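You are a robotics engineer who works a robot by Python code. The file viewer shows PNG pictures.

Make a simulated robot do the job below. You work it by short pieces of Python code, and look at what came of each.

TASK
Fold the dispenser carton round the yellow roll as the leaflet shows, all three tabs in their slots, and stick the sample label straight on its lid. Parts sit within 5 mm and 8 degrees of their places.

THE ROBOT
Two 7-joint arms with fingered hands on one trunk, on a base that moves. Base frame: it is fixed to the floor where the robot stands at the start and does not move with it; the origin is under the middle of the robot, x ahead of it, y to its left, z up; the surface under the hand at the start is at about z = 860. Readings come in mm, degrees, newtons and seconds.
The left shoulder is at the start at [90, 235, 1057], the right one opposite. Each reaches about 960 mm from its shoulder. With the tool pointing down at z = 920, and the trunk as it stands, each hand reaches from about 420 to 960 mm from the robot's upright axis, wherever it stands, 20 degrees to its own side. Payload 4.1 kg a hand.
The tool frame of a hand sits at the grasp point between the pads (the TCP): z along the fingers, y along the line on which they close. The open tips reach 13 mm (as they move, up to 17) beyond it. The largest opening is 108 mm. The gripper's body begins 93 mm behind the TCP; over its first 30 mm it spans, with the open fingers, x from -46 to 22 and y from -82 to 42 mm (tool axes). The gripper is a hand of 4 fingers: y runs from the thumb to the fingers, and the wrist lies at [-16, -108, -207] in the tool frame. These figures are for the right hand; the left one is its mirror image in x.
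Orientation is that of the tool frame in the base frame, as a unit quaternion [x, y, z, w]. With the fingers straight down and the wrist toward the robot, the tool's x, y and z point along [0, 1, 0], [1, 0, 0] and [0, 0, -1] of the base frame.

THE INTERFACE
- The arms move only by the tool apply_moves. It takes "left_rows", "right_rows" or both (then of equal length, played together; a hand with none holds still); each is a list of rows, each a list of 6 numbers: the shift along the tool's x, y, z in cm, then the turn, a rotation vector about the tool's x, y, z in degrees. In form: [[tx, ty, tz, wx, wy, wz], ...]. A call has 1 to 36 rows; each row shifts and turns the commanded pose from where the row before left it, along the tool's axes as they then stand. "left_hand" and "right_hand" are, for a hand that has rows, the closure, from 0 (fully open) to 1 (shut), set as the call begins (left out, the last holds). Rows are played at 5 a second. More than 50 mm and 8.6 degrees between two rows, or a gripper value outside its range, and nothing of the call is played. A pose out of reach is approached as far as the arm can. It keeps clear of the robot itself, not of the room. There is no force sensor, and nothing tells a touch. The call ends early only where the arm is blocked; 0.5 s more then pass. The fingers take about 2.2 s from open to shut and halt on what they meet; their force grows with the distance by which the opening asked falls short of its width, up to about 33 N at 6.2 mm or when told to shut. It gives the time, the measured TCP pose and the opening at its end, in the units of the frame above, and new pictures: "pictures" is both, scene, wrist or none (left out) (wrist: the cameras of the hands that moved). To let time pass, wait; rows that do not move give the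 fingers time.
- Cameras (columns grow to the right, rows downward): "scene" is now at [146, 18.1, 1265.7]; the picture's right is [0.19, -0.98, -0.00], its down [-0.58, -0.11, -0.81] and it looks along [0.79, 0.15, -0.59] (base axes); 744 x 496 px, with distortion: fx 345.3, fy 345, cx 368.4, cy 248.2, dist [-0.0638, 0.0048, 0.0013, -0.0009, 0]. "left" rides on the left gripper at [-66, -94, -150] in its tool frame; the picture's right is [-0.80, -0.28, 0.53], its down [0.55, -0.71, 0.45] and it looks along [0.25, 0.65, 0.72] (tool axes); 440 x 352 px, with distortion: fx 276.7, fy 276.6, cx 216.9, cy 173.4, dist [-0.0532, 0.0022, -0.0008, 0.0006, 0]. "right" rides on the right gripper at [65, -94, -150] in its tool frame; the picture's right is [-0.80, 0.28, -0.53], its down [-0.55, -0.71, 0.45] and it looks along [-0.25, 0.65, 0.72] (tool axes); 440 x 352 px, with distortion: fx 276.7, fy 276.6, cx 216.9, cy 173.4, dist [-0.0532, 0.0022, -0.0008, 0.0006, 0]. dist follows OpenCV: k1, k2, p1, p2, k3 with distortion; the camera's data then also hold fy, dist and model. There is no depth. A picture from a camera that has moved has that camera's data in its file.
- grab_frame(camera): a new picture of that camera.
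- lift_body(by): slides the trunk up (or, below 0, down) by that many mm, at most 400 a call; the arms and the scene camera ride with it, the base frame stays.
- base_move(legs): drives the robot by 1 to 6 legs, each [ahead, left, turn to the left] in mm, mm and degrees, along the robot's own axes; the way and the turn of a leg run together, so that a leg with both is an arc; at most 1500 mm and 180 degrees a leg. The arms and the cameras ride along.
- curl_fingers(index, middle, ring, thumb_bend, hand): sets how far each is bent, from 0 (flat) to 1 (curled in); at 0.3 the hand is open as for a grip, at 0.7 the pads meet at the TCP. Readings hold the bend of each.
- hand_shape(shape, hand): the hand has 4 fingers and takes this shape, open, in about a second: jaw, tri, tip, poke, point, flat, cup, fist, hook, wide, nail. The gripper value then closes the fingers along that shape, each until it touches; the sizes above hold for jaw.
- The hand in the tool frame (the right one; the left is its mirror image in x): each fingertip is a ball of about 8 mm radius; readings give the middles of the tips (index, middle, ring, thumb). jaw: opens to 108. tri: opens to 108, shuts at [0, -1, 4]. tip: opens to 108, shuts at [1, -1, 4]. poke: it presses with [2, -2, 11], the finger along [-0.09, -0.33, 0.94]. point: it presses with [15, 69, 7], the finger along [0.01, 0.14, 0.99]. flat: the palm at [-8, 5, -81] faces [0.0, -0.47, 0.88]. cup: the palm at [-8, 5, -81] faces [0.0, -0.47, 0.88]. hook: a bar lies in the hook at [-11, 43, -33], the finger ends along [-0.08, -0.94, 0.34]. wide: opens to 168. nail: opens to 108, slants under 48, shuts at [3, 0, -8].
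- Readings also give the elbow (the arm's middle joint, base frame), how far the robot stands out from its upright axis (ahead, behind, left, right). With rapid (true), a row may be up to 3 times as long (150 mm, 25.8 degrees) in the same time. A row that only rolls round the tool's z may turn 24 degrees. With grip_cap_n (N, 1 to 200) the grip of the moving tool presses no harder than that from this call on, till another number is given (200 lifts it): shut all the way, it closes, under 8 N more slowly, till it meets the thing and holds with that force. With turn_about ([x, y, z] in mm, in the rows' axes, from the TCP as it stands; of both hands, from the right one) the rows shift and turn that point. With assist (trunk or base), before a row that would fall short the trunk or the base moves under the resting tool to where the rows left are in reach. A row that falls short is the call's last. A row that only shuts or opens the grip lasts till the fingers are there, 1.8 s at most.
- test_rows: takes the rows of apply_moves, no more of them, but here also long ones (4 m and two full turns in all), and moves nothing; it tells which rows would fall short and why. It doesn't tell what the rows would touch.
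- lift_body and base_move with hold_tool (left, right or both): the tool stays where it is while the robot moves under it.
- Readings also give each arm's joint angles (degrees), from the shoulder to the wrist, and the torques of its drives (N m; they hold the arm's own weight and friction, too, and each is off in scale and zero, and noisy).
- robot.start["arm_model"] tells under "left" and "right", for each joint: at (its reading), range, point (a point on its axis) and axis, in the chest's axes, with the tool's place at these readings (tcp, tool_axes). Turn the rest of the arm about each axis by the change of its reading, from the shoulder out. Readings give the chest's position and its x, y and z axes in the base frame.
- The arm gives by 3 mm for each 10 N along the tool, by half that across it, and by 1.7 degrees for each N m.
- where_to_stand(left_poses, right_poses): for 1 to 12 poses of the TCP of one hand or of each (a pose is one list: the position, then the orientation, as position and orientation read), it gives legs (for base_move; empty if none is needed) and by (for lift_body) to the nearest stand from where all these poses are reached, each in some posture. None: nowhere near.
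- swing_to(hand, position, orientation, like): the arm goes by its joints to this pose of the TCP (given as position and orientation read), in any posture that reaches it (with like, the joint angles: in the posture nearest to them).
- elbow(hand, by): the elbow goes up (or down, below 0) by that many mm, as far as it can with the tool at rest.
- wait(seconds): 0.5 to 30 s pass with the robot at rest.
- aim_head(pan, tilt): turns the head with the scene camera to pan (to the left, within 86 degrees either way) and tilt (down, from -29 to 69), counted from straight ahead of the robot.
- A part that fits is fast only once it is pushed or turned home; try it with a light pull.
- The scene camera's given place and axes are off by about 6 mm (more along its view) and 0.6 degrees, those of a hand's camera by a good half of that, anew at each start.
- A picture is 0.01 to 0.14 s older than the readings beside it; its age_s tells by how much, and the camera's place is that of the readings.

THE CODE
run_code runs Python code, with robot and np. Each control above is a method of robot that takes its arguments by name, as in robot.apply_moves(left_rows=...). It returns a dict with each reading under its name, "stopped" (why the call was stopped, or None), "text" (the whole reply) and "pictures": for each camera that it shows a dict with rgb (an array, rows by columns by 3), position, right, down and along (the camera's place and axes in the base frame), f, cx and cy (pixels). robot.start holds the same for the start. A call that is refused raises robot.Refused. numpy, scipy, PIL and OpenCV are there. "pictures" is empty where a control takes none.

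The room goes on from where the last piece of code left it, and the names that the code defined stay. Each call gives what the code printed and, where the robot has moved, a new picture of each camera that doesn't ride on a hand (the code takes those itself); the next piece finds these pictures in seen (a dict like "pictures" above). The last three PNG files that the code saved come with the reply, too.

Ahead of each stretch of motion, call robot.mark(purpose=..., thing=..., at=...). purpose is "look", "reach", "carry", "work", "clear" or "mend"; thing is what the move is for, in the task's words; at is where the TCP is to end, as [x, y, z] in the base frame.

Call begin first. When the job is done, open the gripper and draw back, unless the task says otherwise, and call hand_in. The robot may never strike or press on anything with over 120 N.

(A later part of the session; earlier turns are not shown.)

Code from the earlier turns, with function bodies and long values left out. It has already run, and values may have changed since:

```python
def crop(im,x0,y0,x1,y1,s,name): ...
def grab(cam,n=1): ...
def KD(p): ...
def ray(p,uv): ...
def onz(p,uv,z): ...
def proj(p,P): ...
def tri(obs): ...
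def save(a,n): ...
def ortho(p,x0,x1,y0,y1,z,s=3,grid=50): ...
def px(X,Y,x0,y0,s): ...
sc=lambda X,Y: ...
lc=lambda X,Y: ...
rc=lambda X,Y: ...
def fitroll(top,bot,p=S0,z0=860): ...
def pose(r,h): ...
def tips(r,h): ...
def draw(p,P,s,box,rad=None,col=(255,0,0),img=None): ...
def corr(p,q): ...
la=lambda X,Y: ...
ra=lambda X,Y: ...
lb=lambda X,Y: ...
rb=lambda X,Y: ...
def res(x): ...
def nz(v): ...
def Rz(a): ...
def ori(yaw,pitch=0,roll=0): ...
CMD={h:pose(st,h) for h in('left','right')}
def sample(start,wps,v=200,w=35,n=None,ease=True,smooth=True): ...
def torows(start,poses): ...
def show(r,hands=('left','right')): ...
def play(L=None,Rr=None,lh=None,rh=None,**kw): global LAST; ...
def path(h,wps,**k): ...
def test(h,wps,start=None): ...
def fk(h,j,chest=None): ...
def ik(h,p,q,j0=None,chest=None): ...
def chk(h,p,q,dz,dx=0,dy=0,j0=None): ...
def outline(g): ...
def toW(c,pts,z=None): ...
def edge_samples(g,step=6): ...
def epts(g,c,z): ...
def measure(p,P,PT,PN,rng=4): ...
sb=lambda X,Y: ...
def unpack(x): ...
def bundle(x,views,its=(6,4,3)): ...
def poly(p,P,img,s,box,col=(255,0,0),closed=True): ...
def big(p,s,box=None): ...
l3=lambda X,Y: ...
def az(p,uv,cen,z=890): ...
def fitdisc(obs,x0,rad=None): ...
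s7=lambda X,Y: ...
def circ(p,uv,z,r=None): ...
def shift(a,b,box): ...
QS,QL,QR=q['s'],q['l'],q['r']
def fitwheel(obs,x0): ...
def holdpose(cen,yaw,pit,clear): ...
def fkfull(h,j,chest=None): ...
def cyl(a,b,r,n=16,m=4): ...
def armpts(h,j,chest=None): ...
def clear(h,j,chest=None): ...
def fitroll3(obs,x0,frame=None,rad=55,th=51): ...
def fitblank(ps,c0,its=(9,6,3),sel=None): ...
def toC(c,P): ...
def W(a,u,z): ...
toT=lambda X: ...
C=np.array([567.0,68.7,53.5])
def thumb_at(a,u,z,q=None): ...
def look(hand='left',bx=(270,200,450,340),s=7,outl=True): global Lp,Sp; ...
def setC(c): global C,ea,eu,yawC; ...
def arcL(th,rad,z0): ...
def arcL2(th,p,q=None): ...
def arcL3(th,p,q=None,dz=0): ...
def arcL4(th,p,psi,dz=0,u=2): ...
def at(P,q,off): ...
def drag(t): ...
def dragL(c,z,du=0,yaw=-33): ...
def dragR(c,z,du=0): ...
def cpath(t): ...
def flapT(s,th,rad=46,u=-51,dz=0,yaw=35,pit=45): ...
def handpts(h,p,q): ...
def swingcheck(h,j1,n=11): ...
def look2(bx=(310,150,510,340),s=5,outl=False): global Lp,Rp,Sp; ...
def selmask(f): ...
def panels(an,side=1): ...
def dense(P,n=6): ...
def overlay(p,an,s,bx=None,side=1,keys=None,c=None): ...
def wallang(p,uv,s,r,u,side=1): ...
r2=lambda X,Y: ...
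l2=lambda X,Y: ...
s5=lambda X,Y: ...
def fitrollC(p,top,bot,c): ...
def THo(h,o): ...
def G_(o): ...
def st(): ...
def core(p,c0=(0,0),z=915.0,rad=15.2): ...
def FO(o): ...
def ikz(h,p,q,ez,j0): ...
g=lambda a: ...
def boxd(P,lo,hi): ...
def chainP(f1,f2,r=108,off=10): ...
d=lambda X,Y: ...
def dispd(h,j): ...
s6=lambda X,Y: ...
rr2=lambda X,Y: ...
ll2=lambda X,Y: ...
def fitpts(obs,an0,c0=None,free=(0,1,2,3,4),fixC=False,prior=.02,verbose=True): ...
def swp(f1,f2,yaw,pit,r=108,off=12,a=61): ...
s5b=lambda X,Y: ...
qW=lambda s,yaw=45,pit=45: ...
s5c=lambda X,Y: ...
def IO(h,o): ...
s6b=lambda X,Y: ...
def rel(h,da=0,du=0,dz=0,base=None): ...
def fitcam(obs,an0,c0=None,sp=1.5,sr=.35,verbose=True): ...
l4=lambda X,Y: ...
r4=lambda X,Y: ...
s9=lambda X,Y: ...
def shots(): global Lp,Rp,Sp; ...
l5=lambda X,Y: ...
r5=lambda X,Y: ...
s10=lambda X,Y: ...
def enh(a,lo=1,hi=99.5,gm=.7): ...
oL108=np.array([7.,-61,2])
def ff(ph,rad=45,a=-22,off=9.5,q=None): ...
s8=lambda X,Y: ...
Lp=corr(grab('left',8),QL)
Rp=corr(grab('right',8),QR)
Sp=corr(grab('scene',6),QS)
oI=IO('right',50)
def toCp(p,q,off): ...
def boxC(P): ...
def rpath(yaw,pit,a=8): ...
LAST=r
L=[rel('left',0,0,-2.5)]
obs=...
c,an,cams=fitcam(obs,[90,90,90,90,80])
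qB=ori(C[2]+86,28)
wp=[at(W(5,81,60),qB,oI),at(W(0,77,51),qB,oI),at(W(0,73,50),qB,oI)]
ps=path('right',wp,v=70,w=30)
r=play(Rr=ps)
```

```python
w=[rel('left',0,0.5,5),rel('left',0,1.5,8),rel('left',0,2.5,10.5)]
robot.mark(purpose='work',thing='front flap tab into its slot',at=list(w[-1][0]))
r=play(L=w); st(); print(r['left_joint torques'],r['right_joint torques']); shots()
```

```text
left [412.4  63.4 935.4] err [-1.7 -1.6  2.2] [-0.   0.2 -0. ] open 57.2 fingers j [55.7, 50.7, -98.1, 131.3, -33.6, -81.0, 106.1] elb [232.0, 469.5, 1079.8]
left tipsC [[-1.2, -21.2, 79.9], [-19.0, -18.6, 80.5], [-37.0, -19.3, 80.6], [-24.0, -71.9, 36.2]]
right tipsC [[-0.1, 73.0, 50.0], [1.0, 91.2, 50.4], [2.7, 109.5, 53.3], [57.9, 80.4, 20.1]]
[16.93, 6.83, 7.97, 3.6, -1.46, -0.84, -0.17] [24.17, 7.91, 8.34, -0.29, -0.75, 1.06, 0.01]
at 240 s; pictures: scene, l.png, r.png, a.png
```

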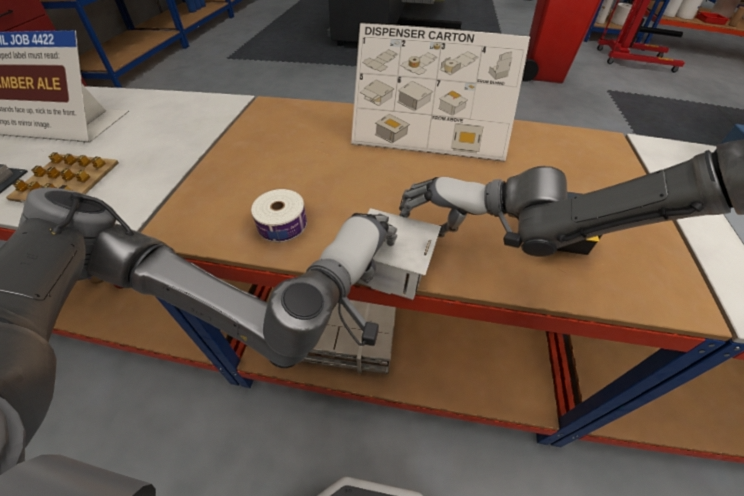

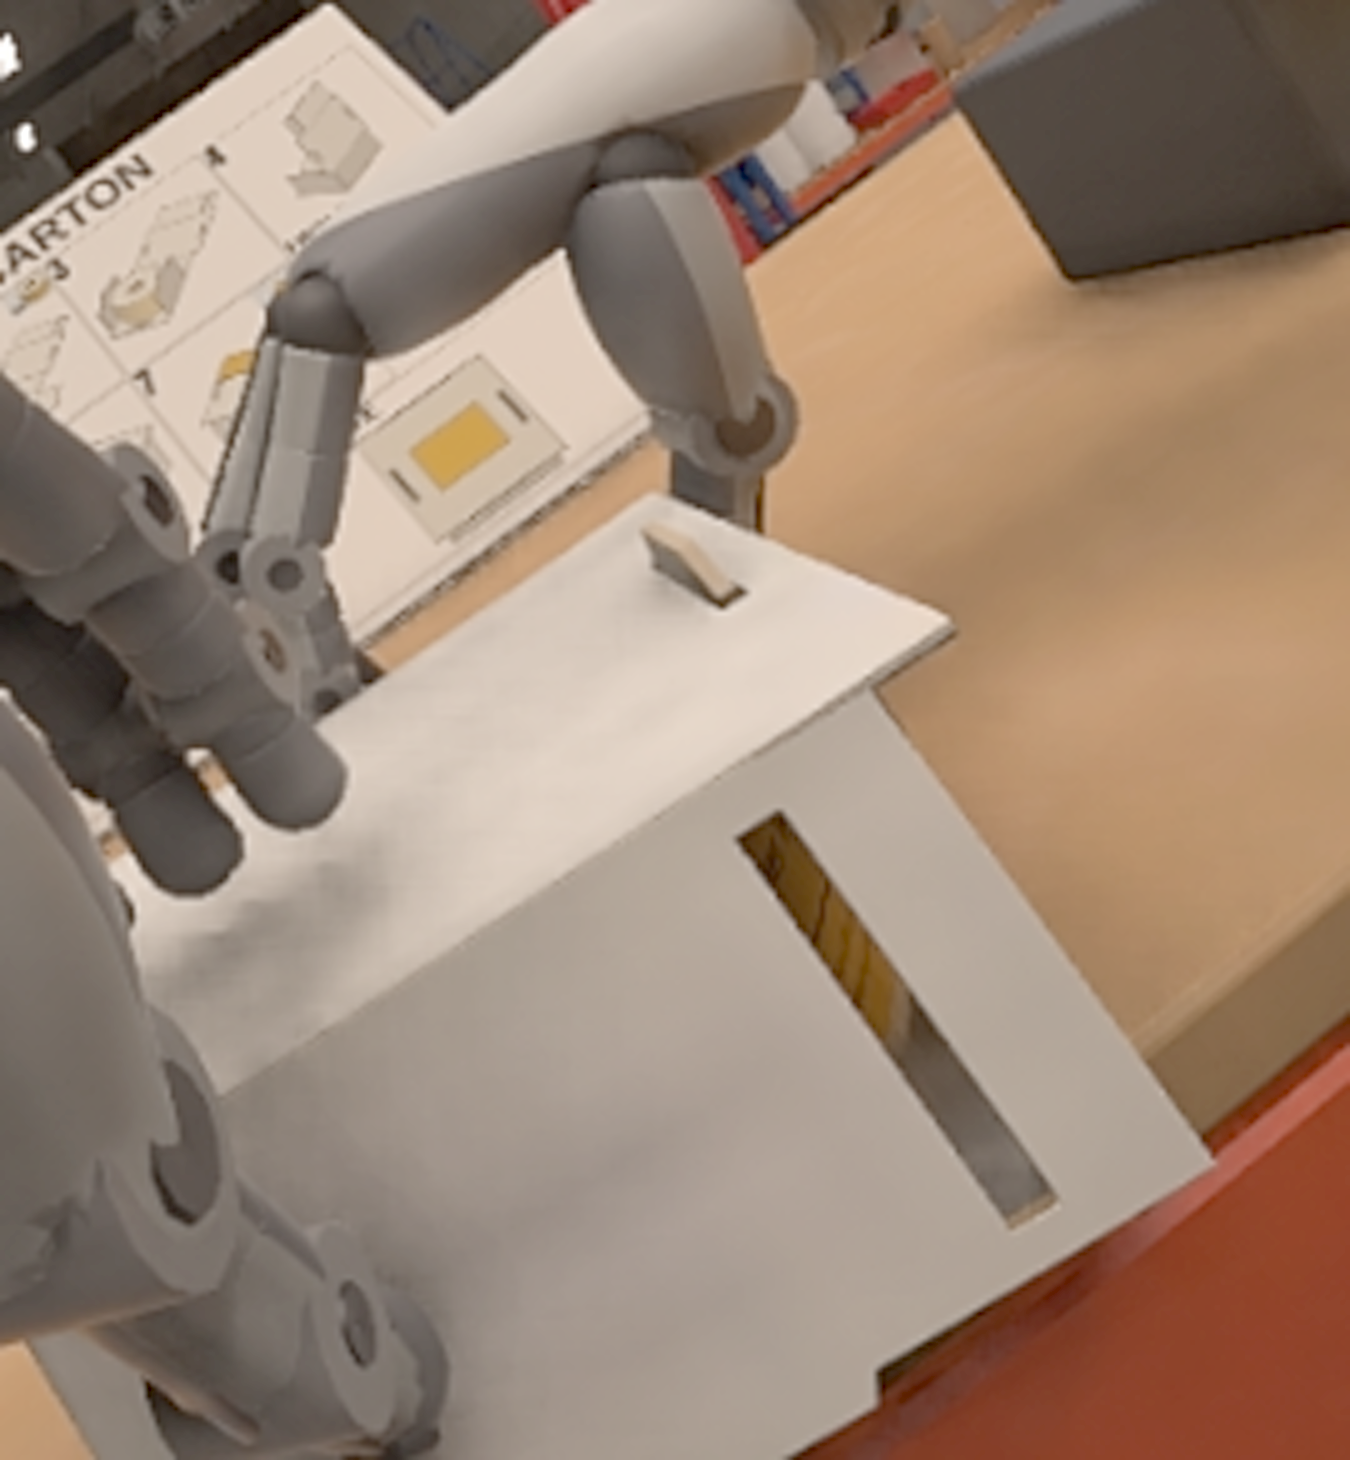

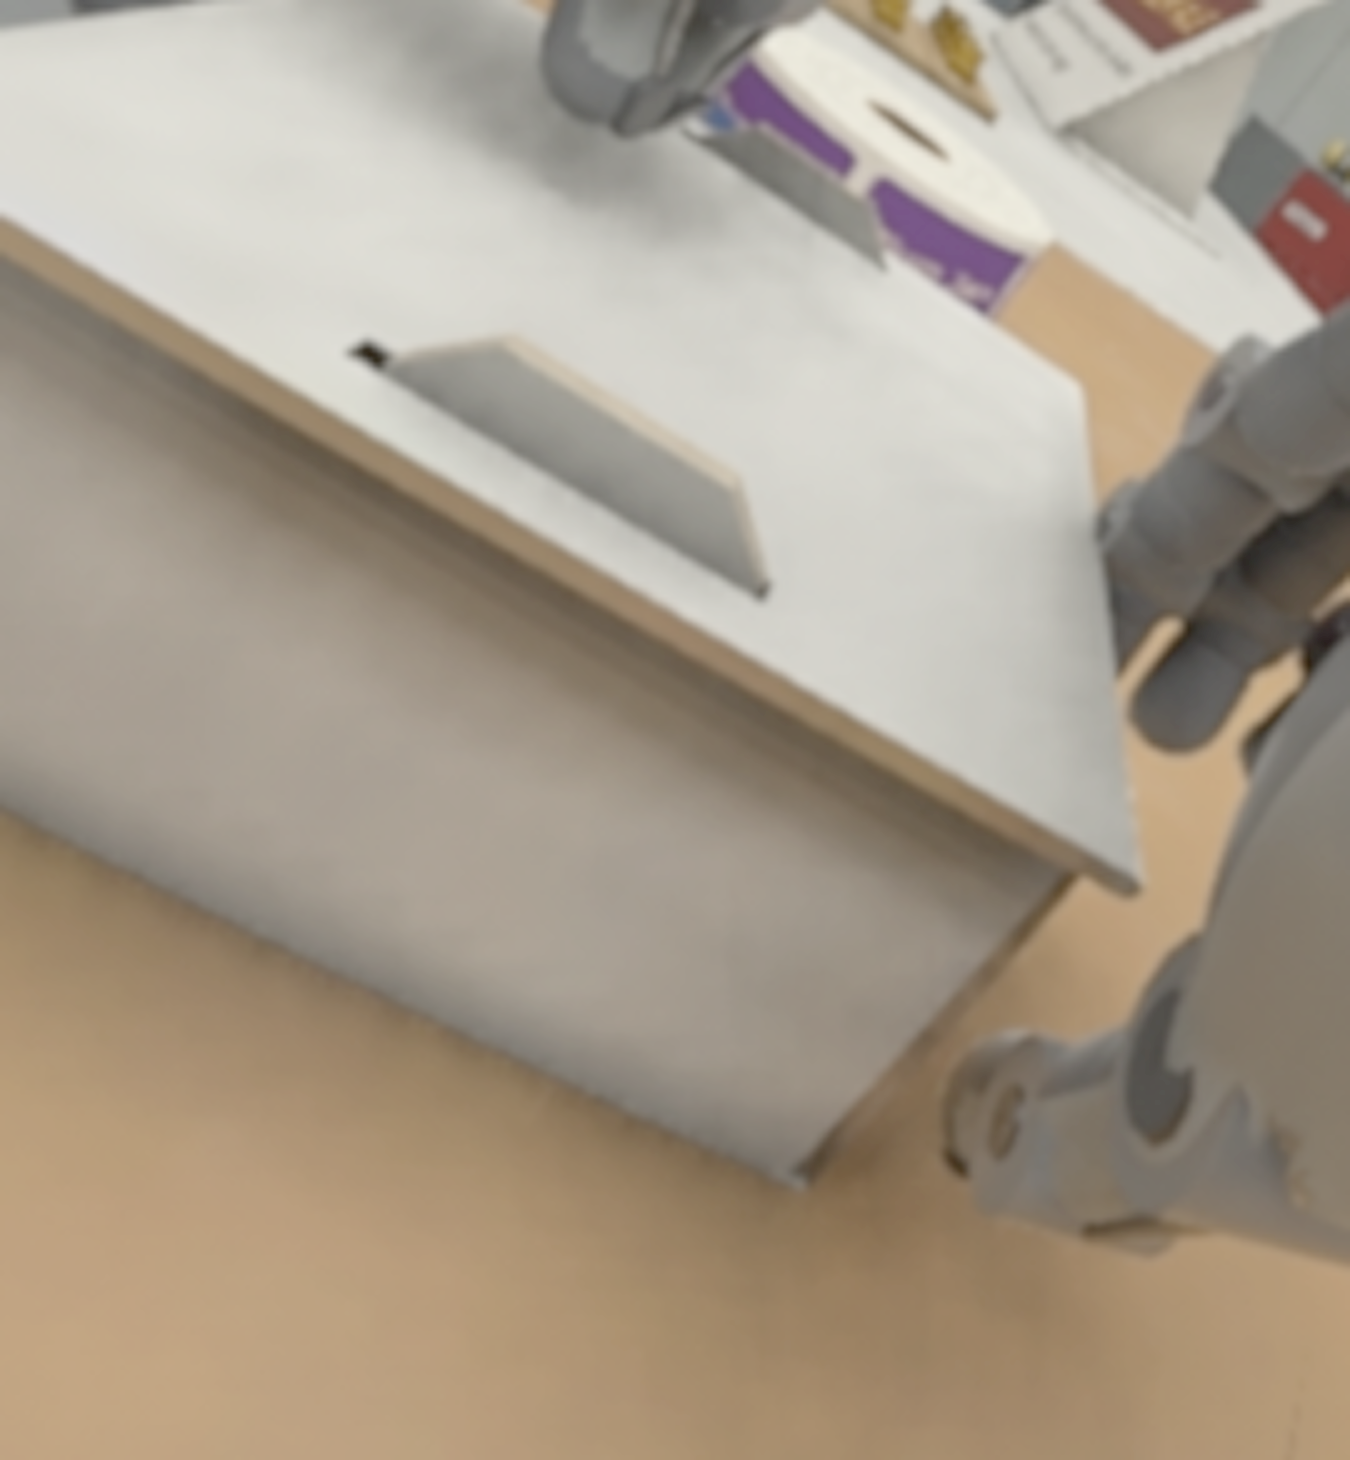

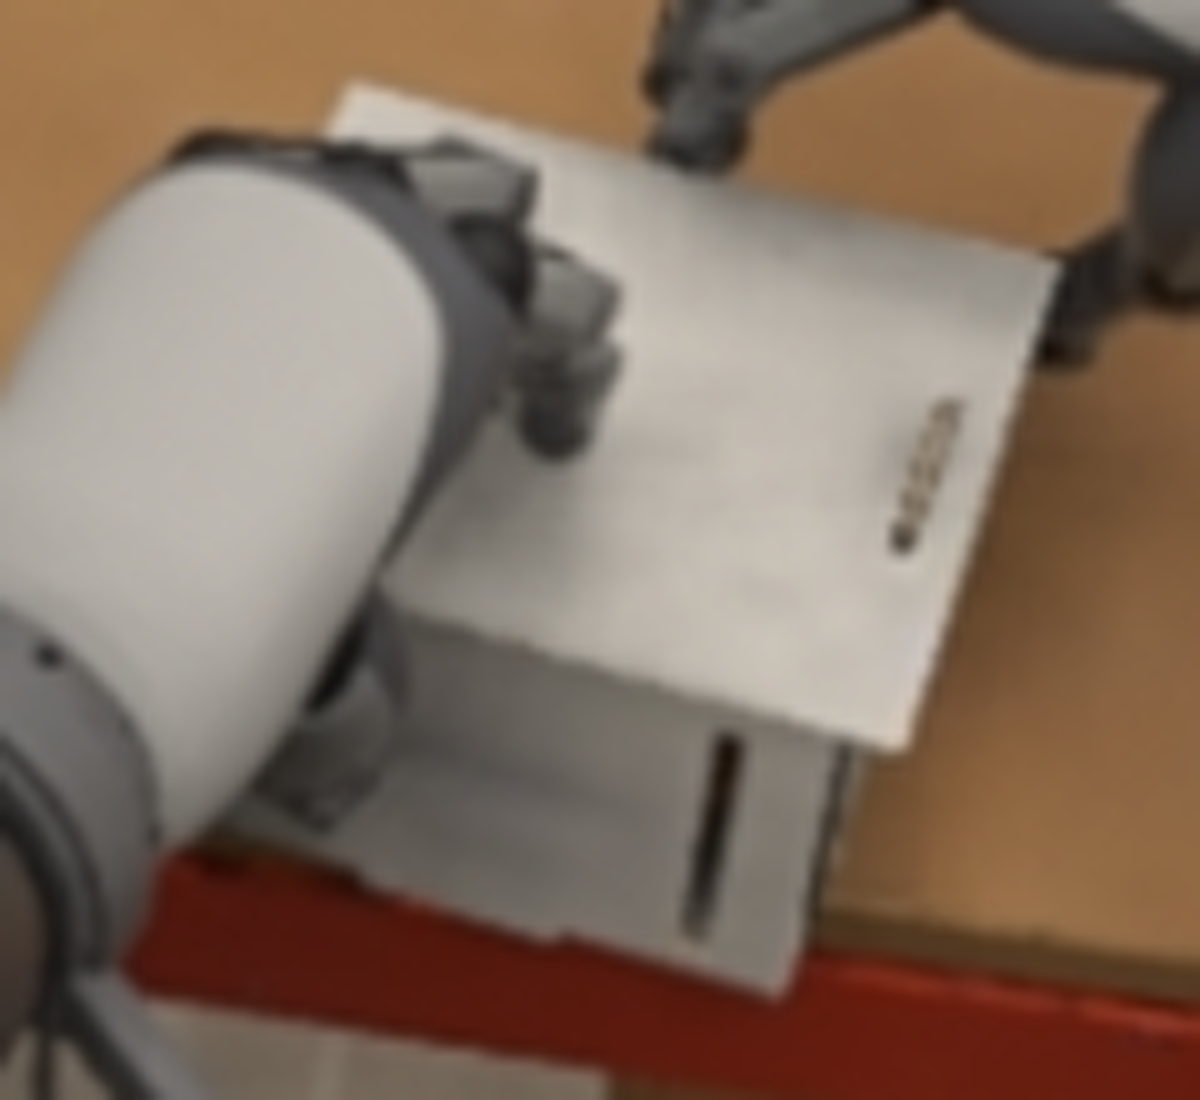

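```python
obs=[(Sp,s10(355,80),'lid',0,-1),(Sp,s10(1062,262),'lid',1,-1),(Sp,s10(905,750),'lid',2,-1),(Sp,s10(781,1000),'front',2,-1),
(Rp,r5(1083,385),'lid',0,-1),(Rp,r5(1141,885),'lid',1,-1),(Rp,r5(790,1188),'base',2,-1),
(Lp,l5(948,617),'lid',2,-1),(Lp,l5(655,492),'lid',1,-1),(Lp,l5(1216,1162),'front',2,-1),(Lp,l5(878,1370),'front',3,-1),(Lp,l5(878,1400),'front',4,-1)]
c,an,cams=fitcam(obs,[90,90,90,90,80])
print(toC(c,tips(LAST,'left')).round(1),toC(c,tips(LAST,'right')).round(1))
print(toC(c,CMD['left'][0]+CMD['left'][1].apply(oL108)),oL108,LAST['left_fingertips'])
L2=corr(grab('left',6),QL); save(g(big(L2,4)),'l.png')
```

```text
C [446.4  44.9  -9.6] an [90.  90.  89.8 90.2 75.1] +- [50.   50.    0.61  0.72  1.33] res px [0.3 0.1 0.1 0.2 0.2 0.2 0.3 0.1 0.2 0.3 2.5 1.1]
[[ -3.3 -27.1  79.9]
 [-21.1 -25.   80.5]
 [-39.  -26.2  80.6]
 [-24.6 -78.4  36.2]] [[ -4.9  67.1  50. ]
 [ -4.5  85.3  50.4]
 [ -3.3 103.7  53.3]
 [ 52.7  76.3  20.1]]
[[-26.89337659 -77.96639605  31.13811821]] [  7. -61.   2.] [[-8.0, 10.8, 3.9], [10.0, 11.1, 3.3], [27.6, 8.6, 0.9], [6.7, -58.3, 0.7]]
at 240 s; pictures: l.png
```

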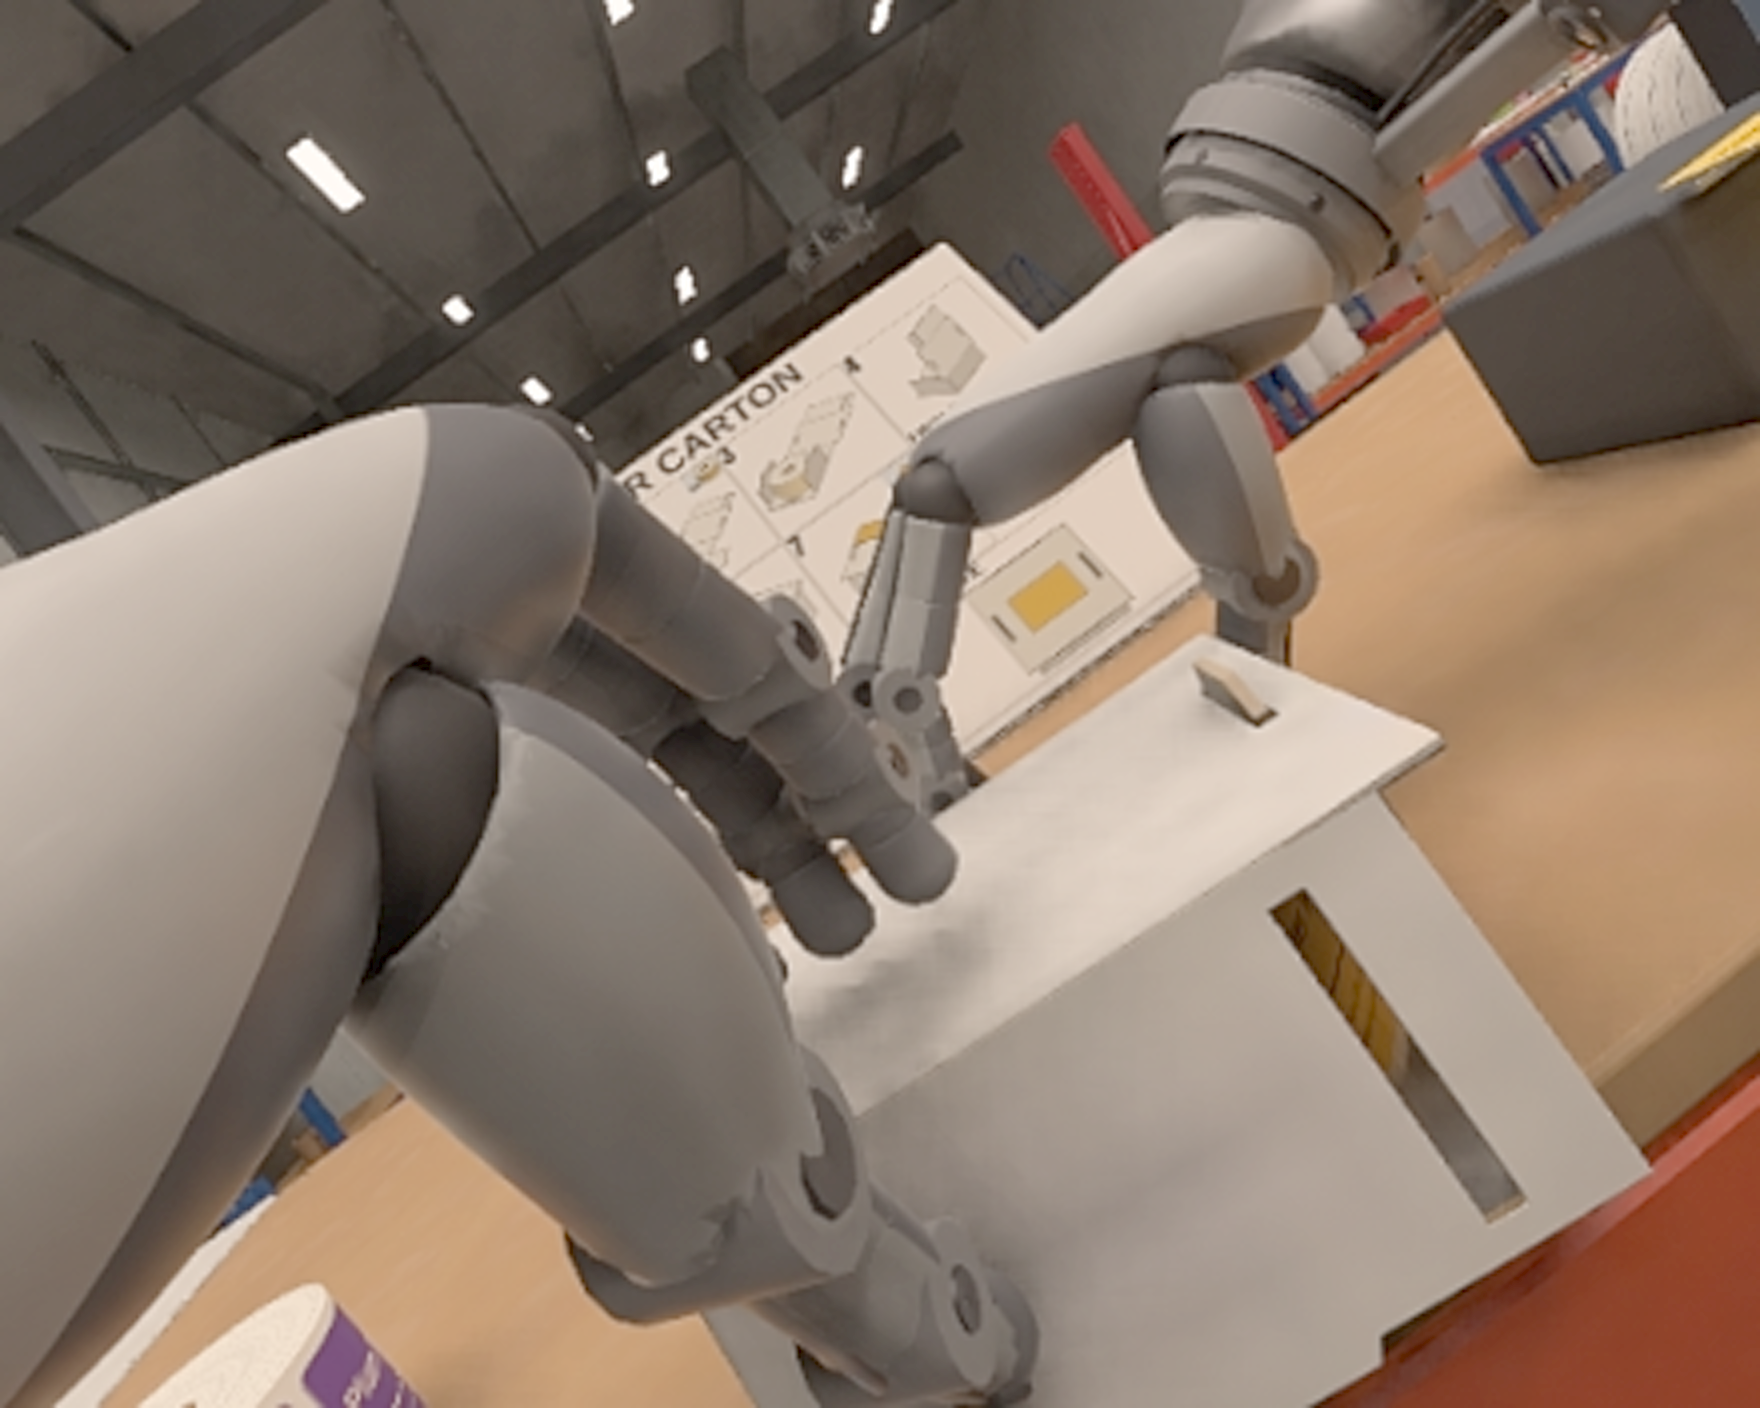

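```python
setC(c)
qL=CMD['left'][1]
wp=[at(W(-27.5,-79,28),qL,oL108),at(W(-29,-81,17),qL,oL108),at(W(-30,-81,8),qL,oL108)]
ps=sample(CMD['left'],wp,n=10,ease=False)
ps+=[at(W(-30,u,z),qL,oL108) for u,z in[(-79,7.5),(-77,8),(-75,8.5)]]
robot.mark(purpose='work',thing='front flap tab into its slot',at=list(ps[-1][0]))
r=play(L=ps,lh=0); st(); print(r['left_joint torques'],r['right_joint torques']); shots()
```

```text
left [415.4  66.2 915.5] err [-2.2 -1.4  4.9] [0.2 0.7 0.1] open 103.0 jaw j [54.4, 50.4, -98.9, 128.4, -35.2, -79.2, 107.8] elb [227.7, 471.3, 1070.9]
left tipsC [[-1.5, 11.8, 90.6], [-20.1, 15.9, 92.2], [-36.3, 15.9, 96.5], [-29.8, -79.3, 13.8]]
right tipsC [[-5.2, 66.9, 50.4], [-4.7, 85.1, 50.8], [-3.5, 103.5, 53.8], [52.4, 76.0, 20.4]]
[17.82, 6.89, 7.72, 2.41, -1.06, -0.78, -0.14] [23.51, 6.23, 8.7, 0.81, -0.92, 1.03, 0.07]
at 243 s; pictures: scene, l.png, r.png, a.png
```

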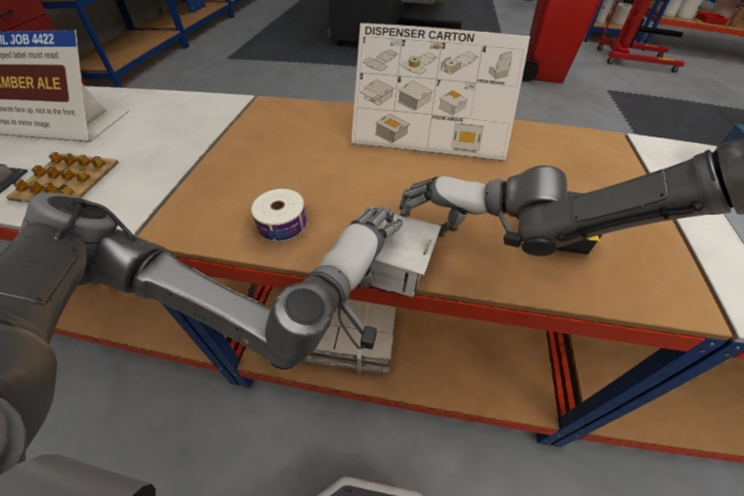

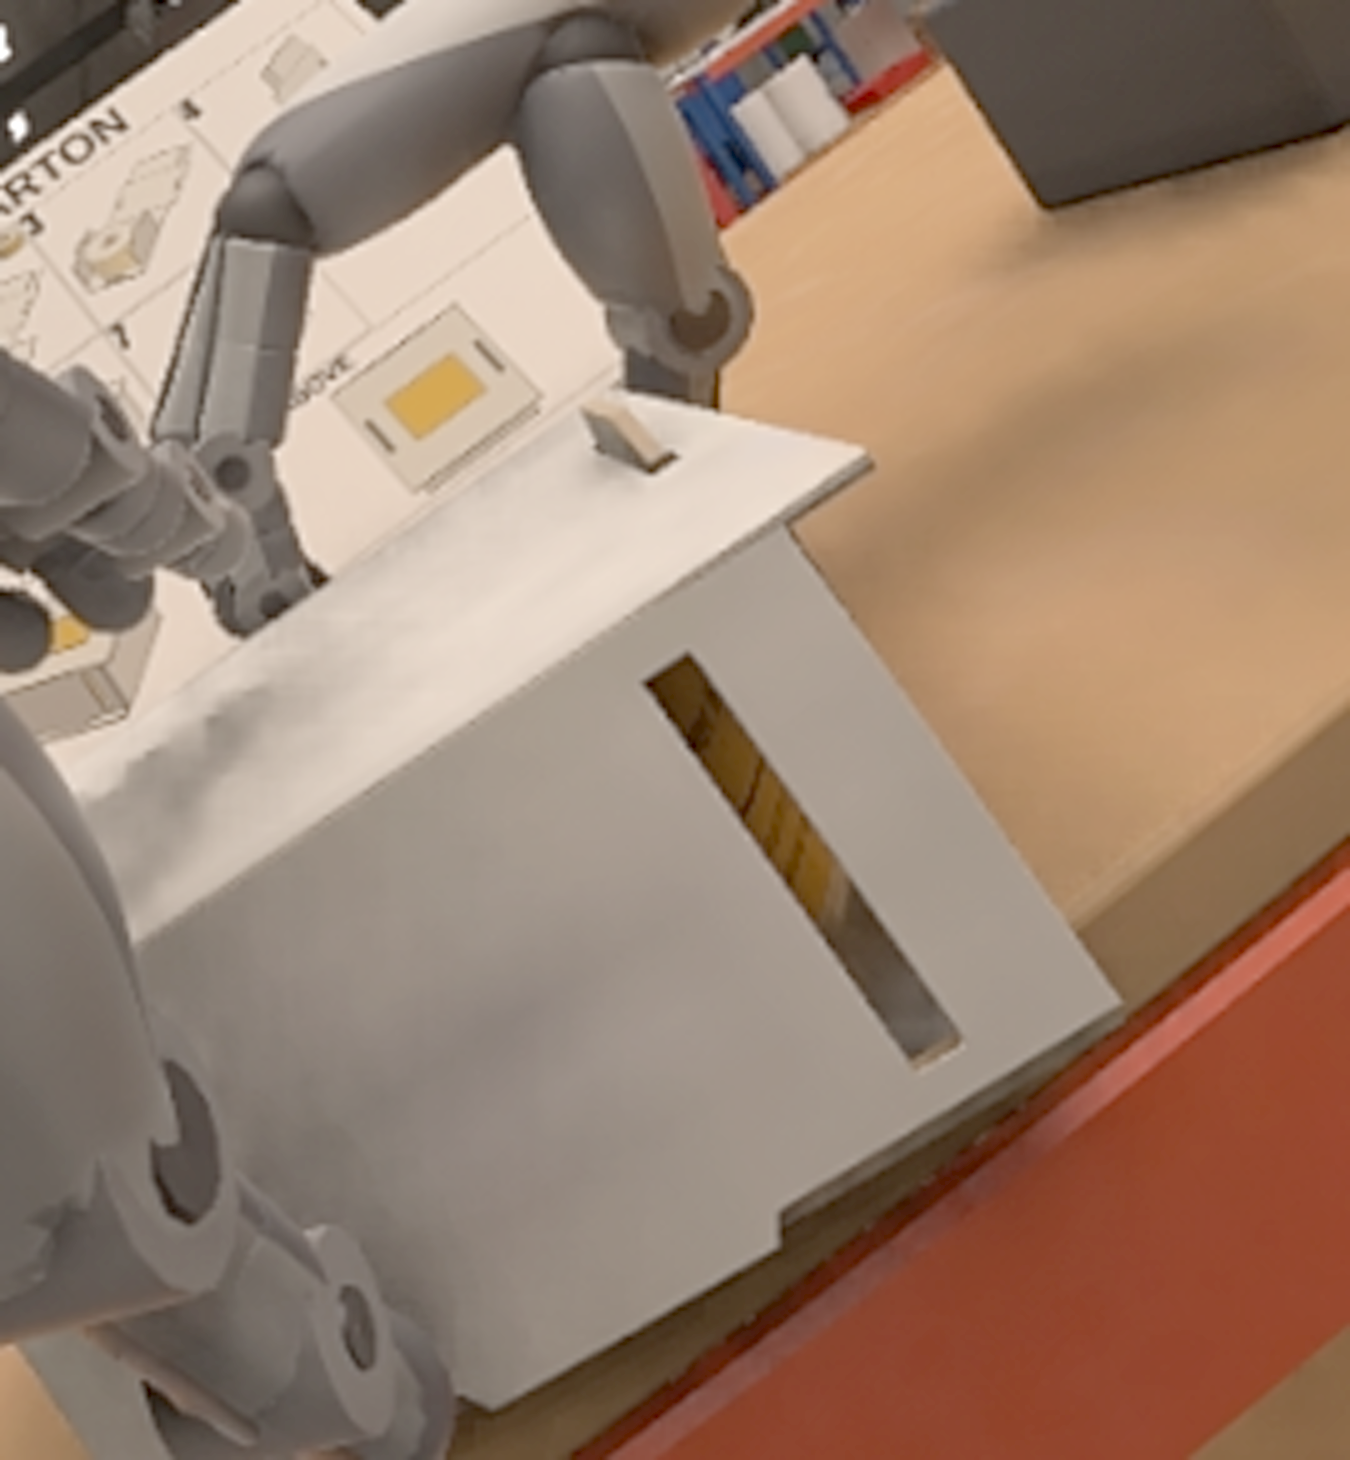

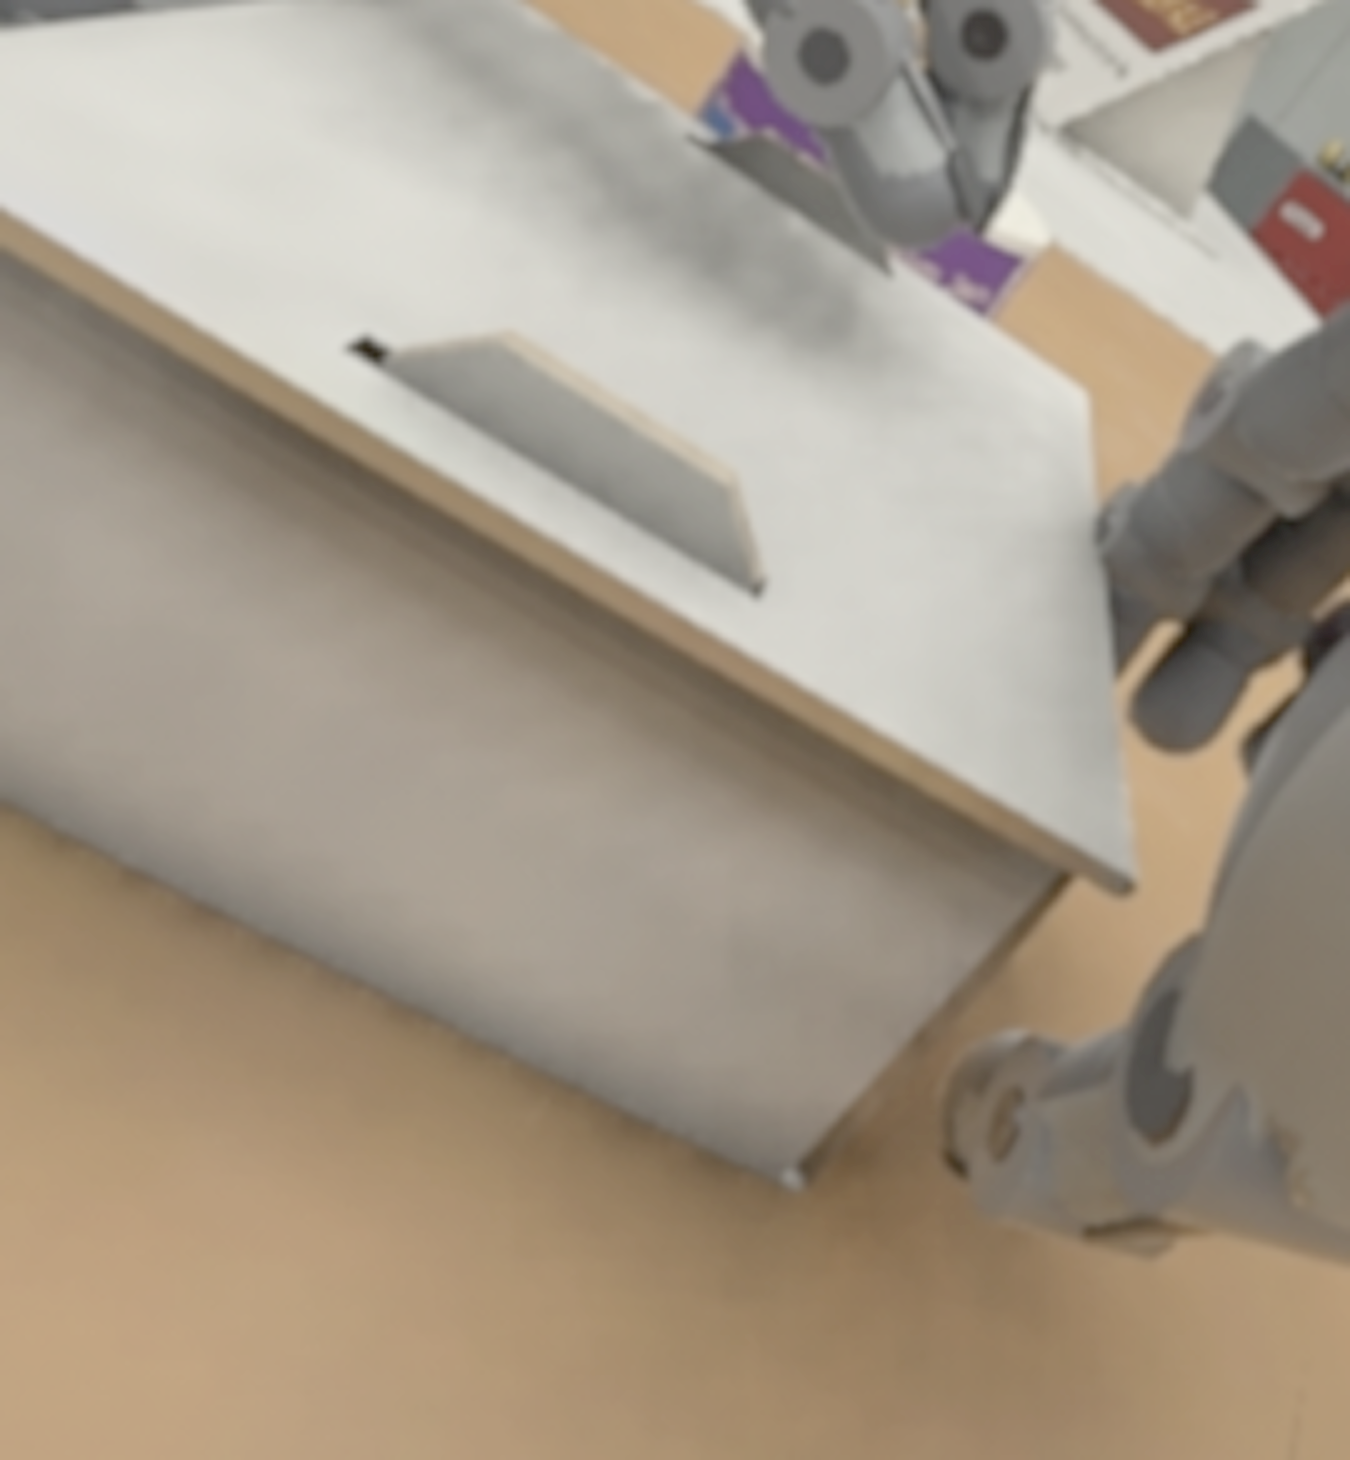

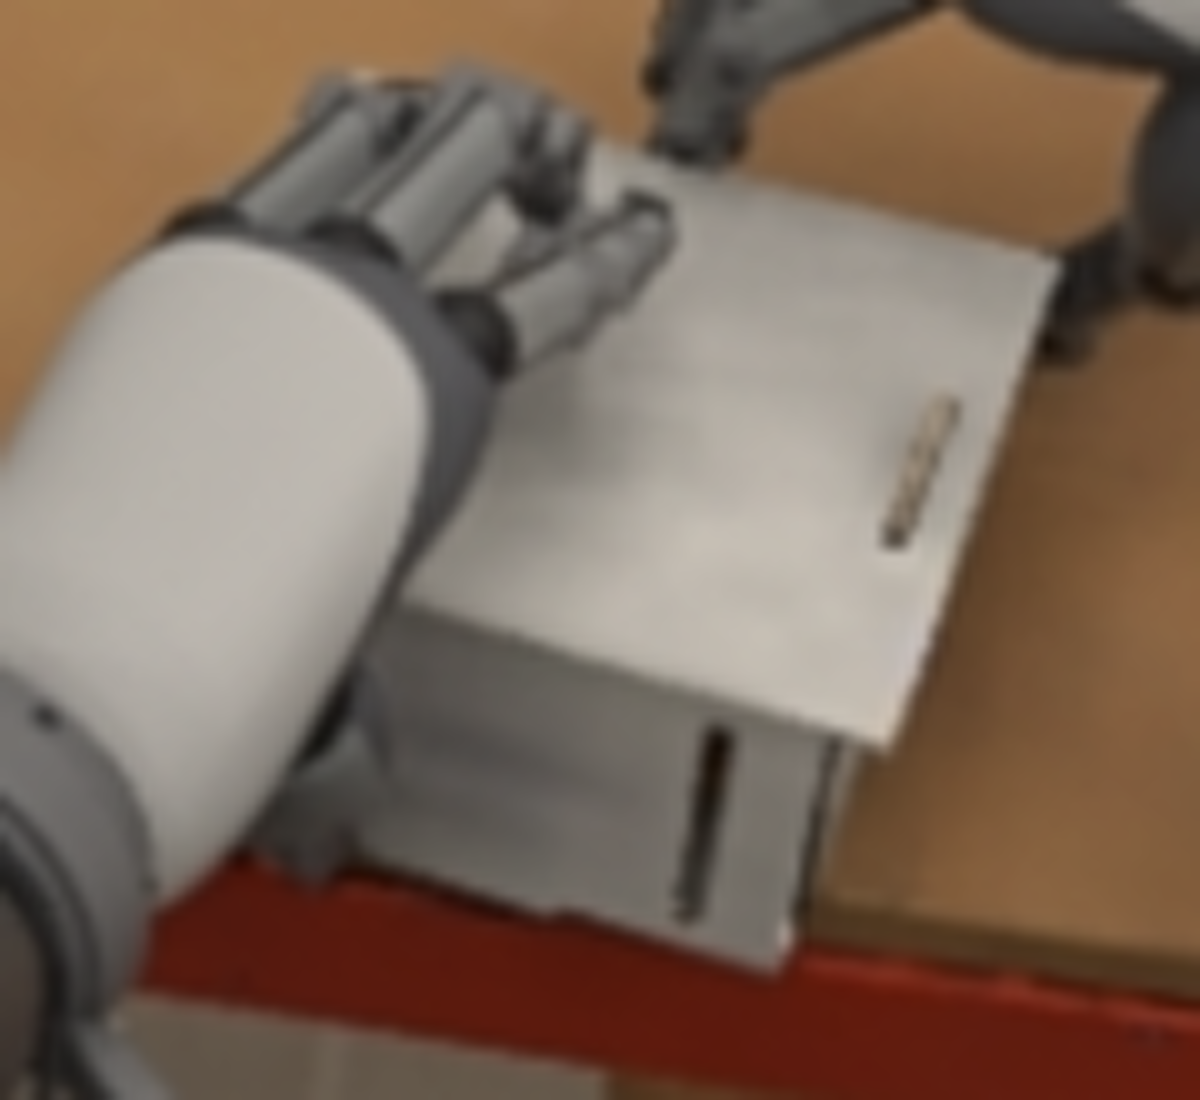

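```python
Lp=corr(grab('left',16),QL)
obs=[(Sp,s10(1062,262),'lid',1,-1),(Sp,s10(890,750),'lid',2,-1),(Sp,s10(780,968),'front',2,-1),
(Rp,r5(1088,392),'lid',0,-1),(Rp,r5(1136,884),'lid',1,-1),(Rp,r5(785,1186),'base',2,-1),
(Lp,l5(866,447),'lid',2,-1),(Lp,l5(1120,998),'front',2,-1),(Lp,l5(780,1217),'front',3,-1),(Lp,l5(778,1248),'front',4,-1),(Lp,l5(492,1410),'front',5,-1)]
c,an,cams=fitcam(obs,[90,90,90,90,80])
print(toC(c,tips(LAST,'left')).round(1),toC(c,tips(LAST,'right')).round(1))
save(g(big(Lp,10,(250,240,410,352))),'l.png')
save(overlay(cams[2],an,10,(250,240,410,352),-1,['front','base'],c),'a.png')
```

```text
C [445.5  46.8 -10.3] an [90.  90.  89.4 90.1 82.1] +- [50.   50.    0.6   0.96  1.49] res px [0.3 0.4 0.2 0.2 0.2 0.2 0.8 0.6 1.8 2.8 0.7]
[[ -0.   13.1  90.6]
 [-18.6  17.   92.2]
 [-34.8  16.7  96.5]
 [-27.2 -78.4  13.8]] [[ -4.3  68.1  50.4]
 [ -4.   86.3  50.8]
 [ -3.  104.7  53.8]
 [ 53.2  77.9  20.4]]
at 243 s; pictures: l.png, a.png
```

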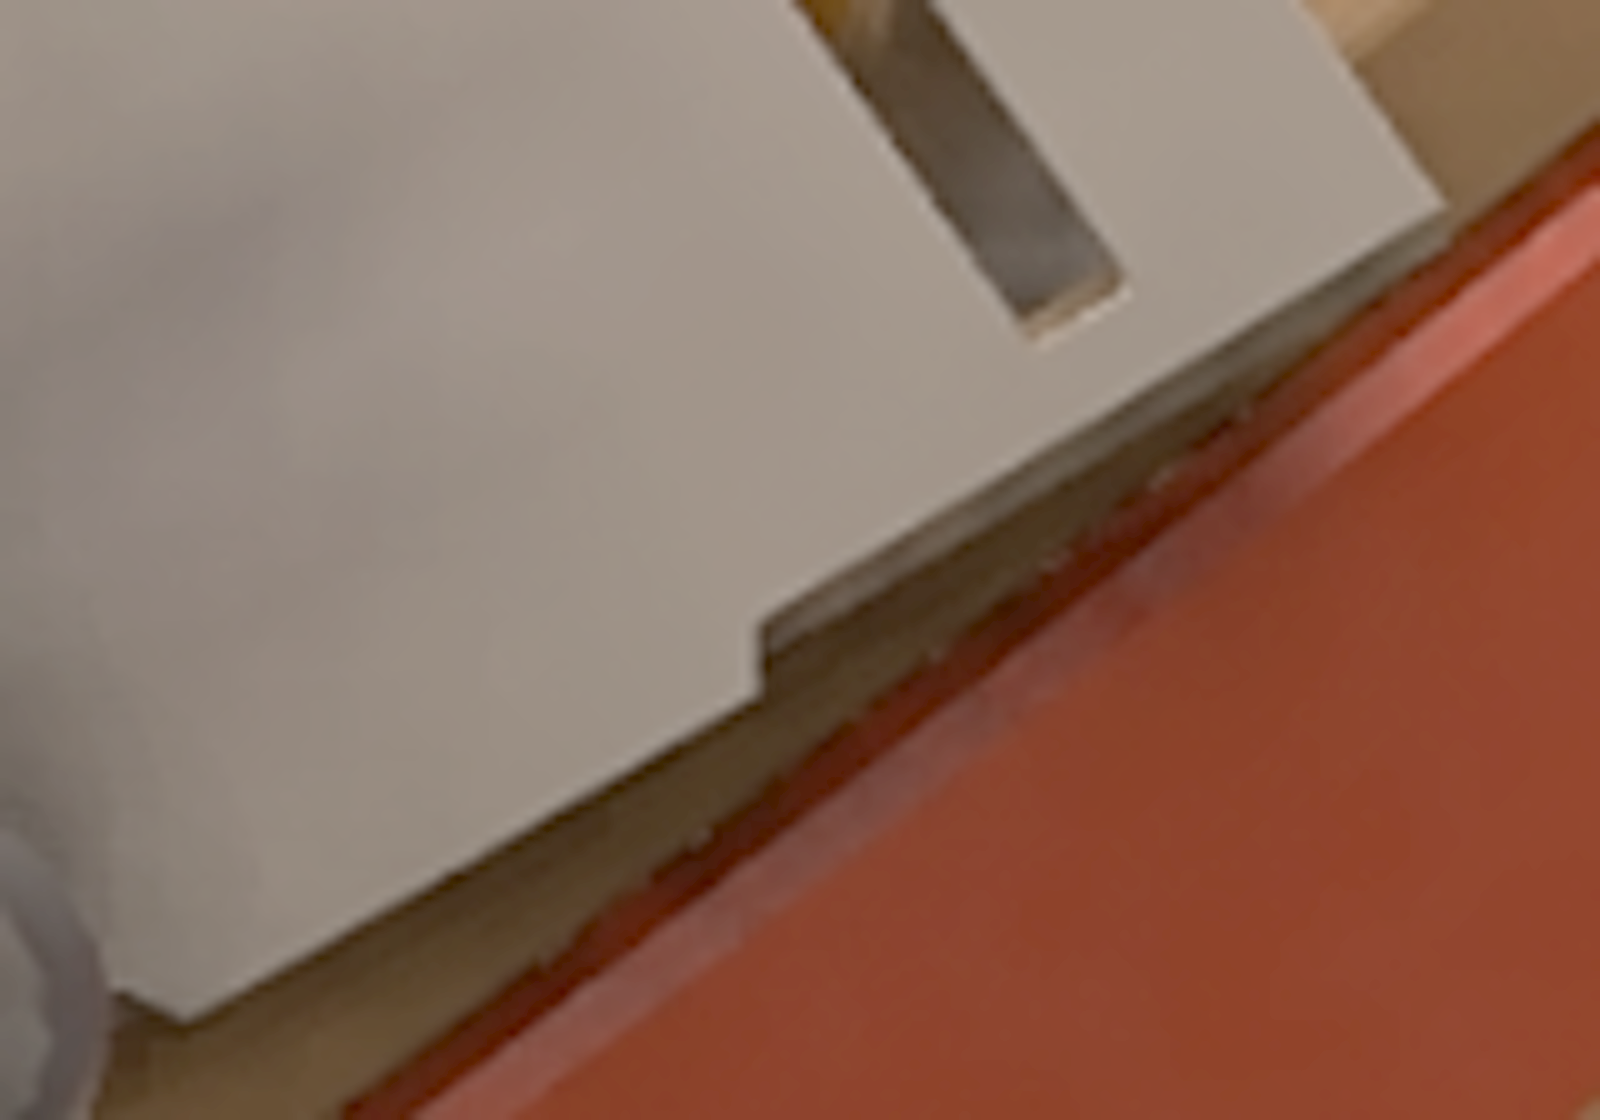

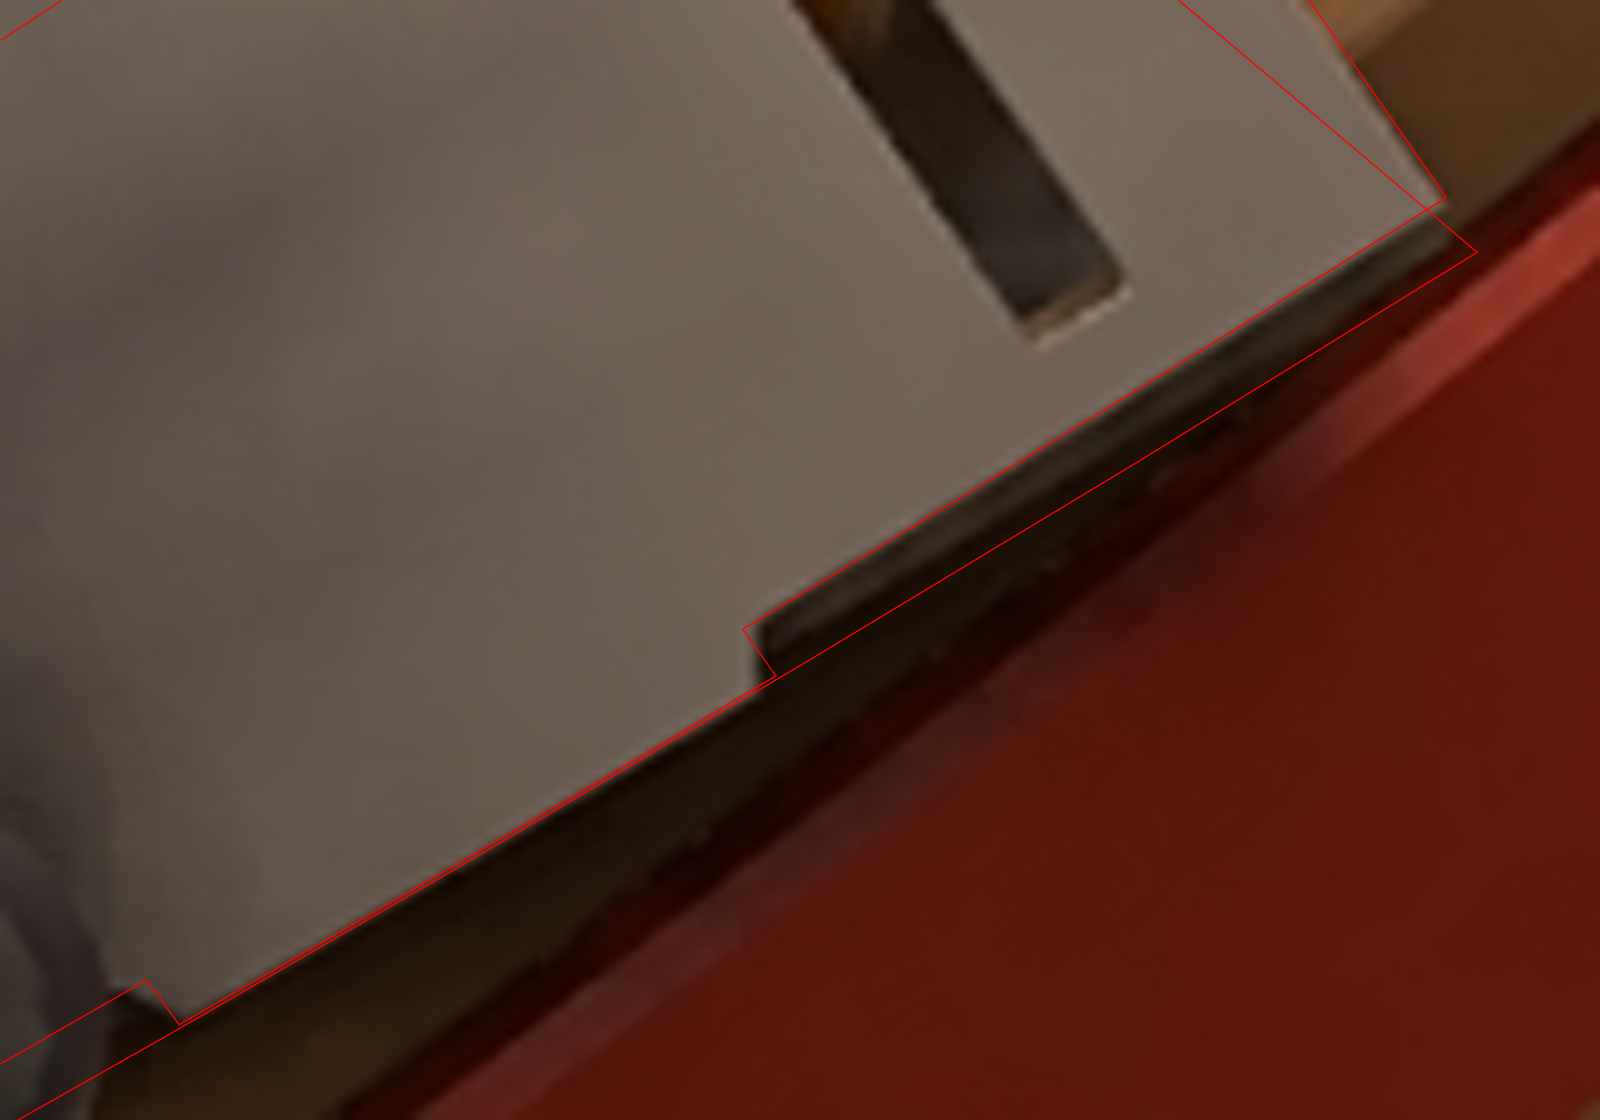

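```python
setC(c)
w=[rel('left',-1,-2.5,-4),rel('left',-2,-4,-9),rel('left',-2,-4.5,-13.5)]
robot.mark(purpose='work',thing='front flap tab into its slot',at=list(w[-1][0]))
r=play(L=w); st(); print(r['left_joint torques'],r['right_joint torques']); shots()
```

```text
left [412.1  69.4 898.8] err [-1.4 -0.9  1.7] [ 0.   0.1 -0. ] open 102.4 jaw j [52.5, 50.0, -99.3, 126.7, -38.0, -78.7, 108.7] elb [222.3, 472.8, 1062.6]
left tipsC [[-2.2, 7.9, 75.2], [-21.1, 12.8, 76.0], [-37.3, 12.5, 80.3], [-28.1, -79.0, -2.7]]
right tipsC [[-5.8, 68.2, 50.1], [-4.0, 86.8, 50.4], [-3.1, 105.2, 53.3], [53.2, 78.4, 20.1]]
[16.7, 5.97, 7.1, 4.02, -1.49, -0.78, -0.06] [23.67, 7.59, 8.43, 0.58, -0.84, 1.1, 0.0]
at 245 s; pictures: scene, l.png, r.png, a.png
```

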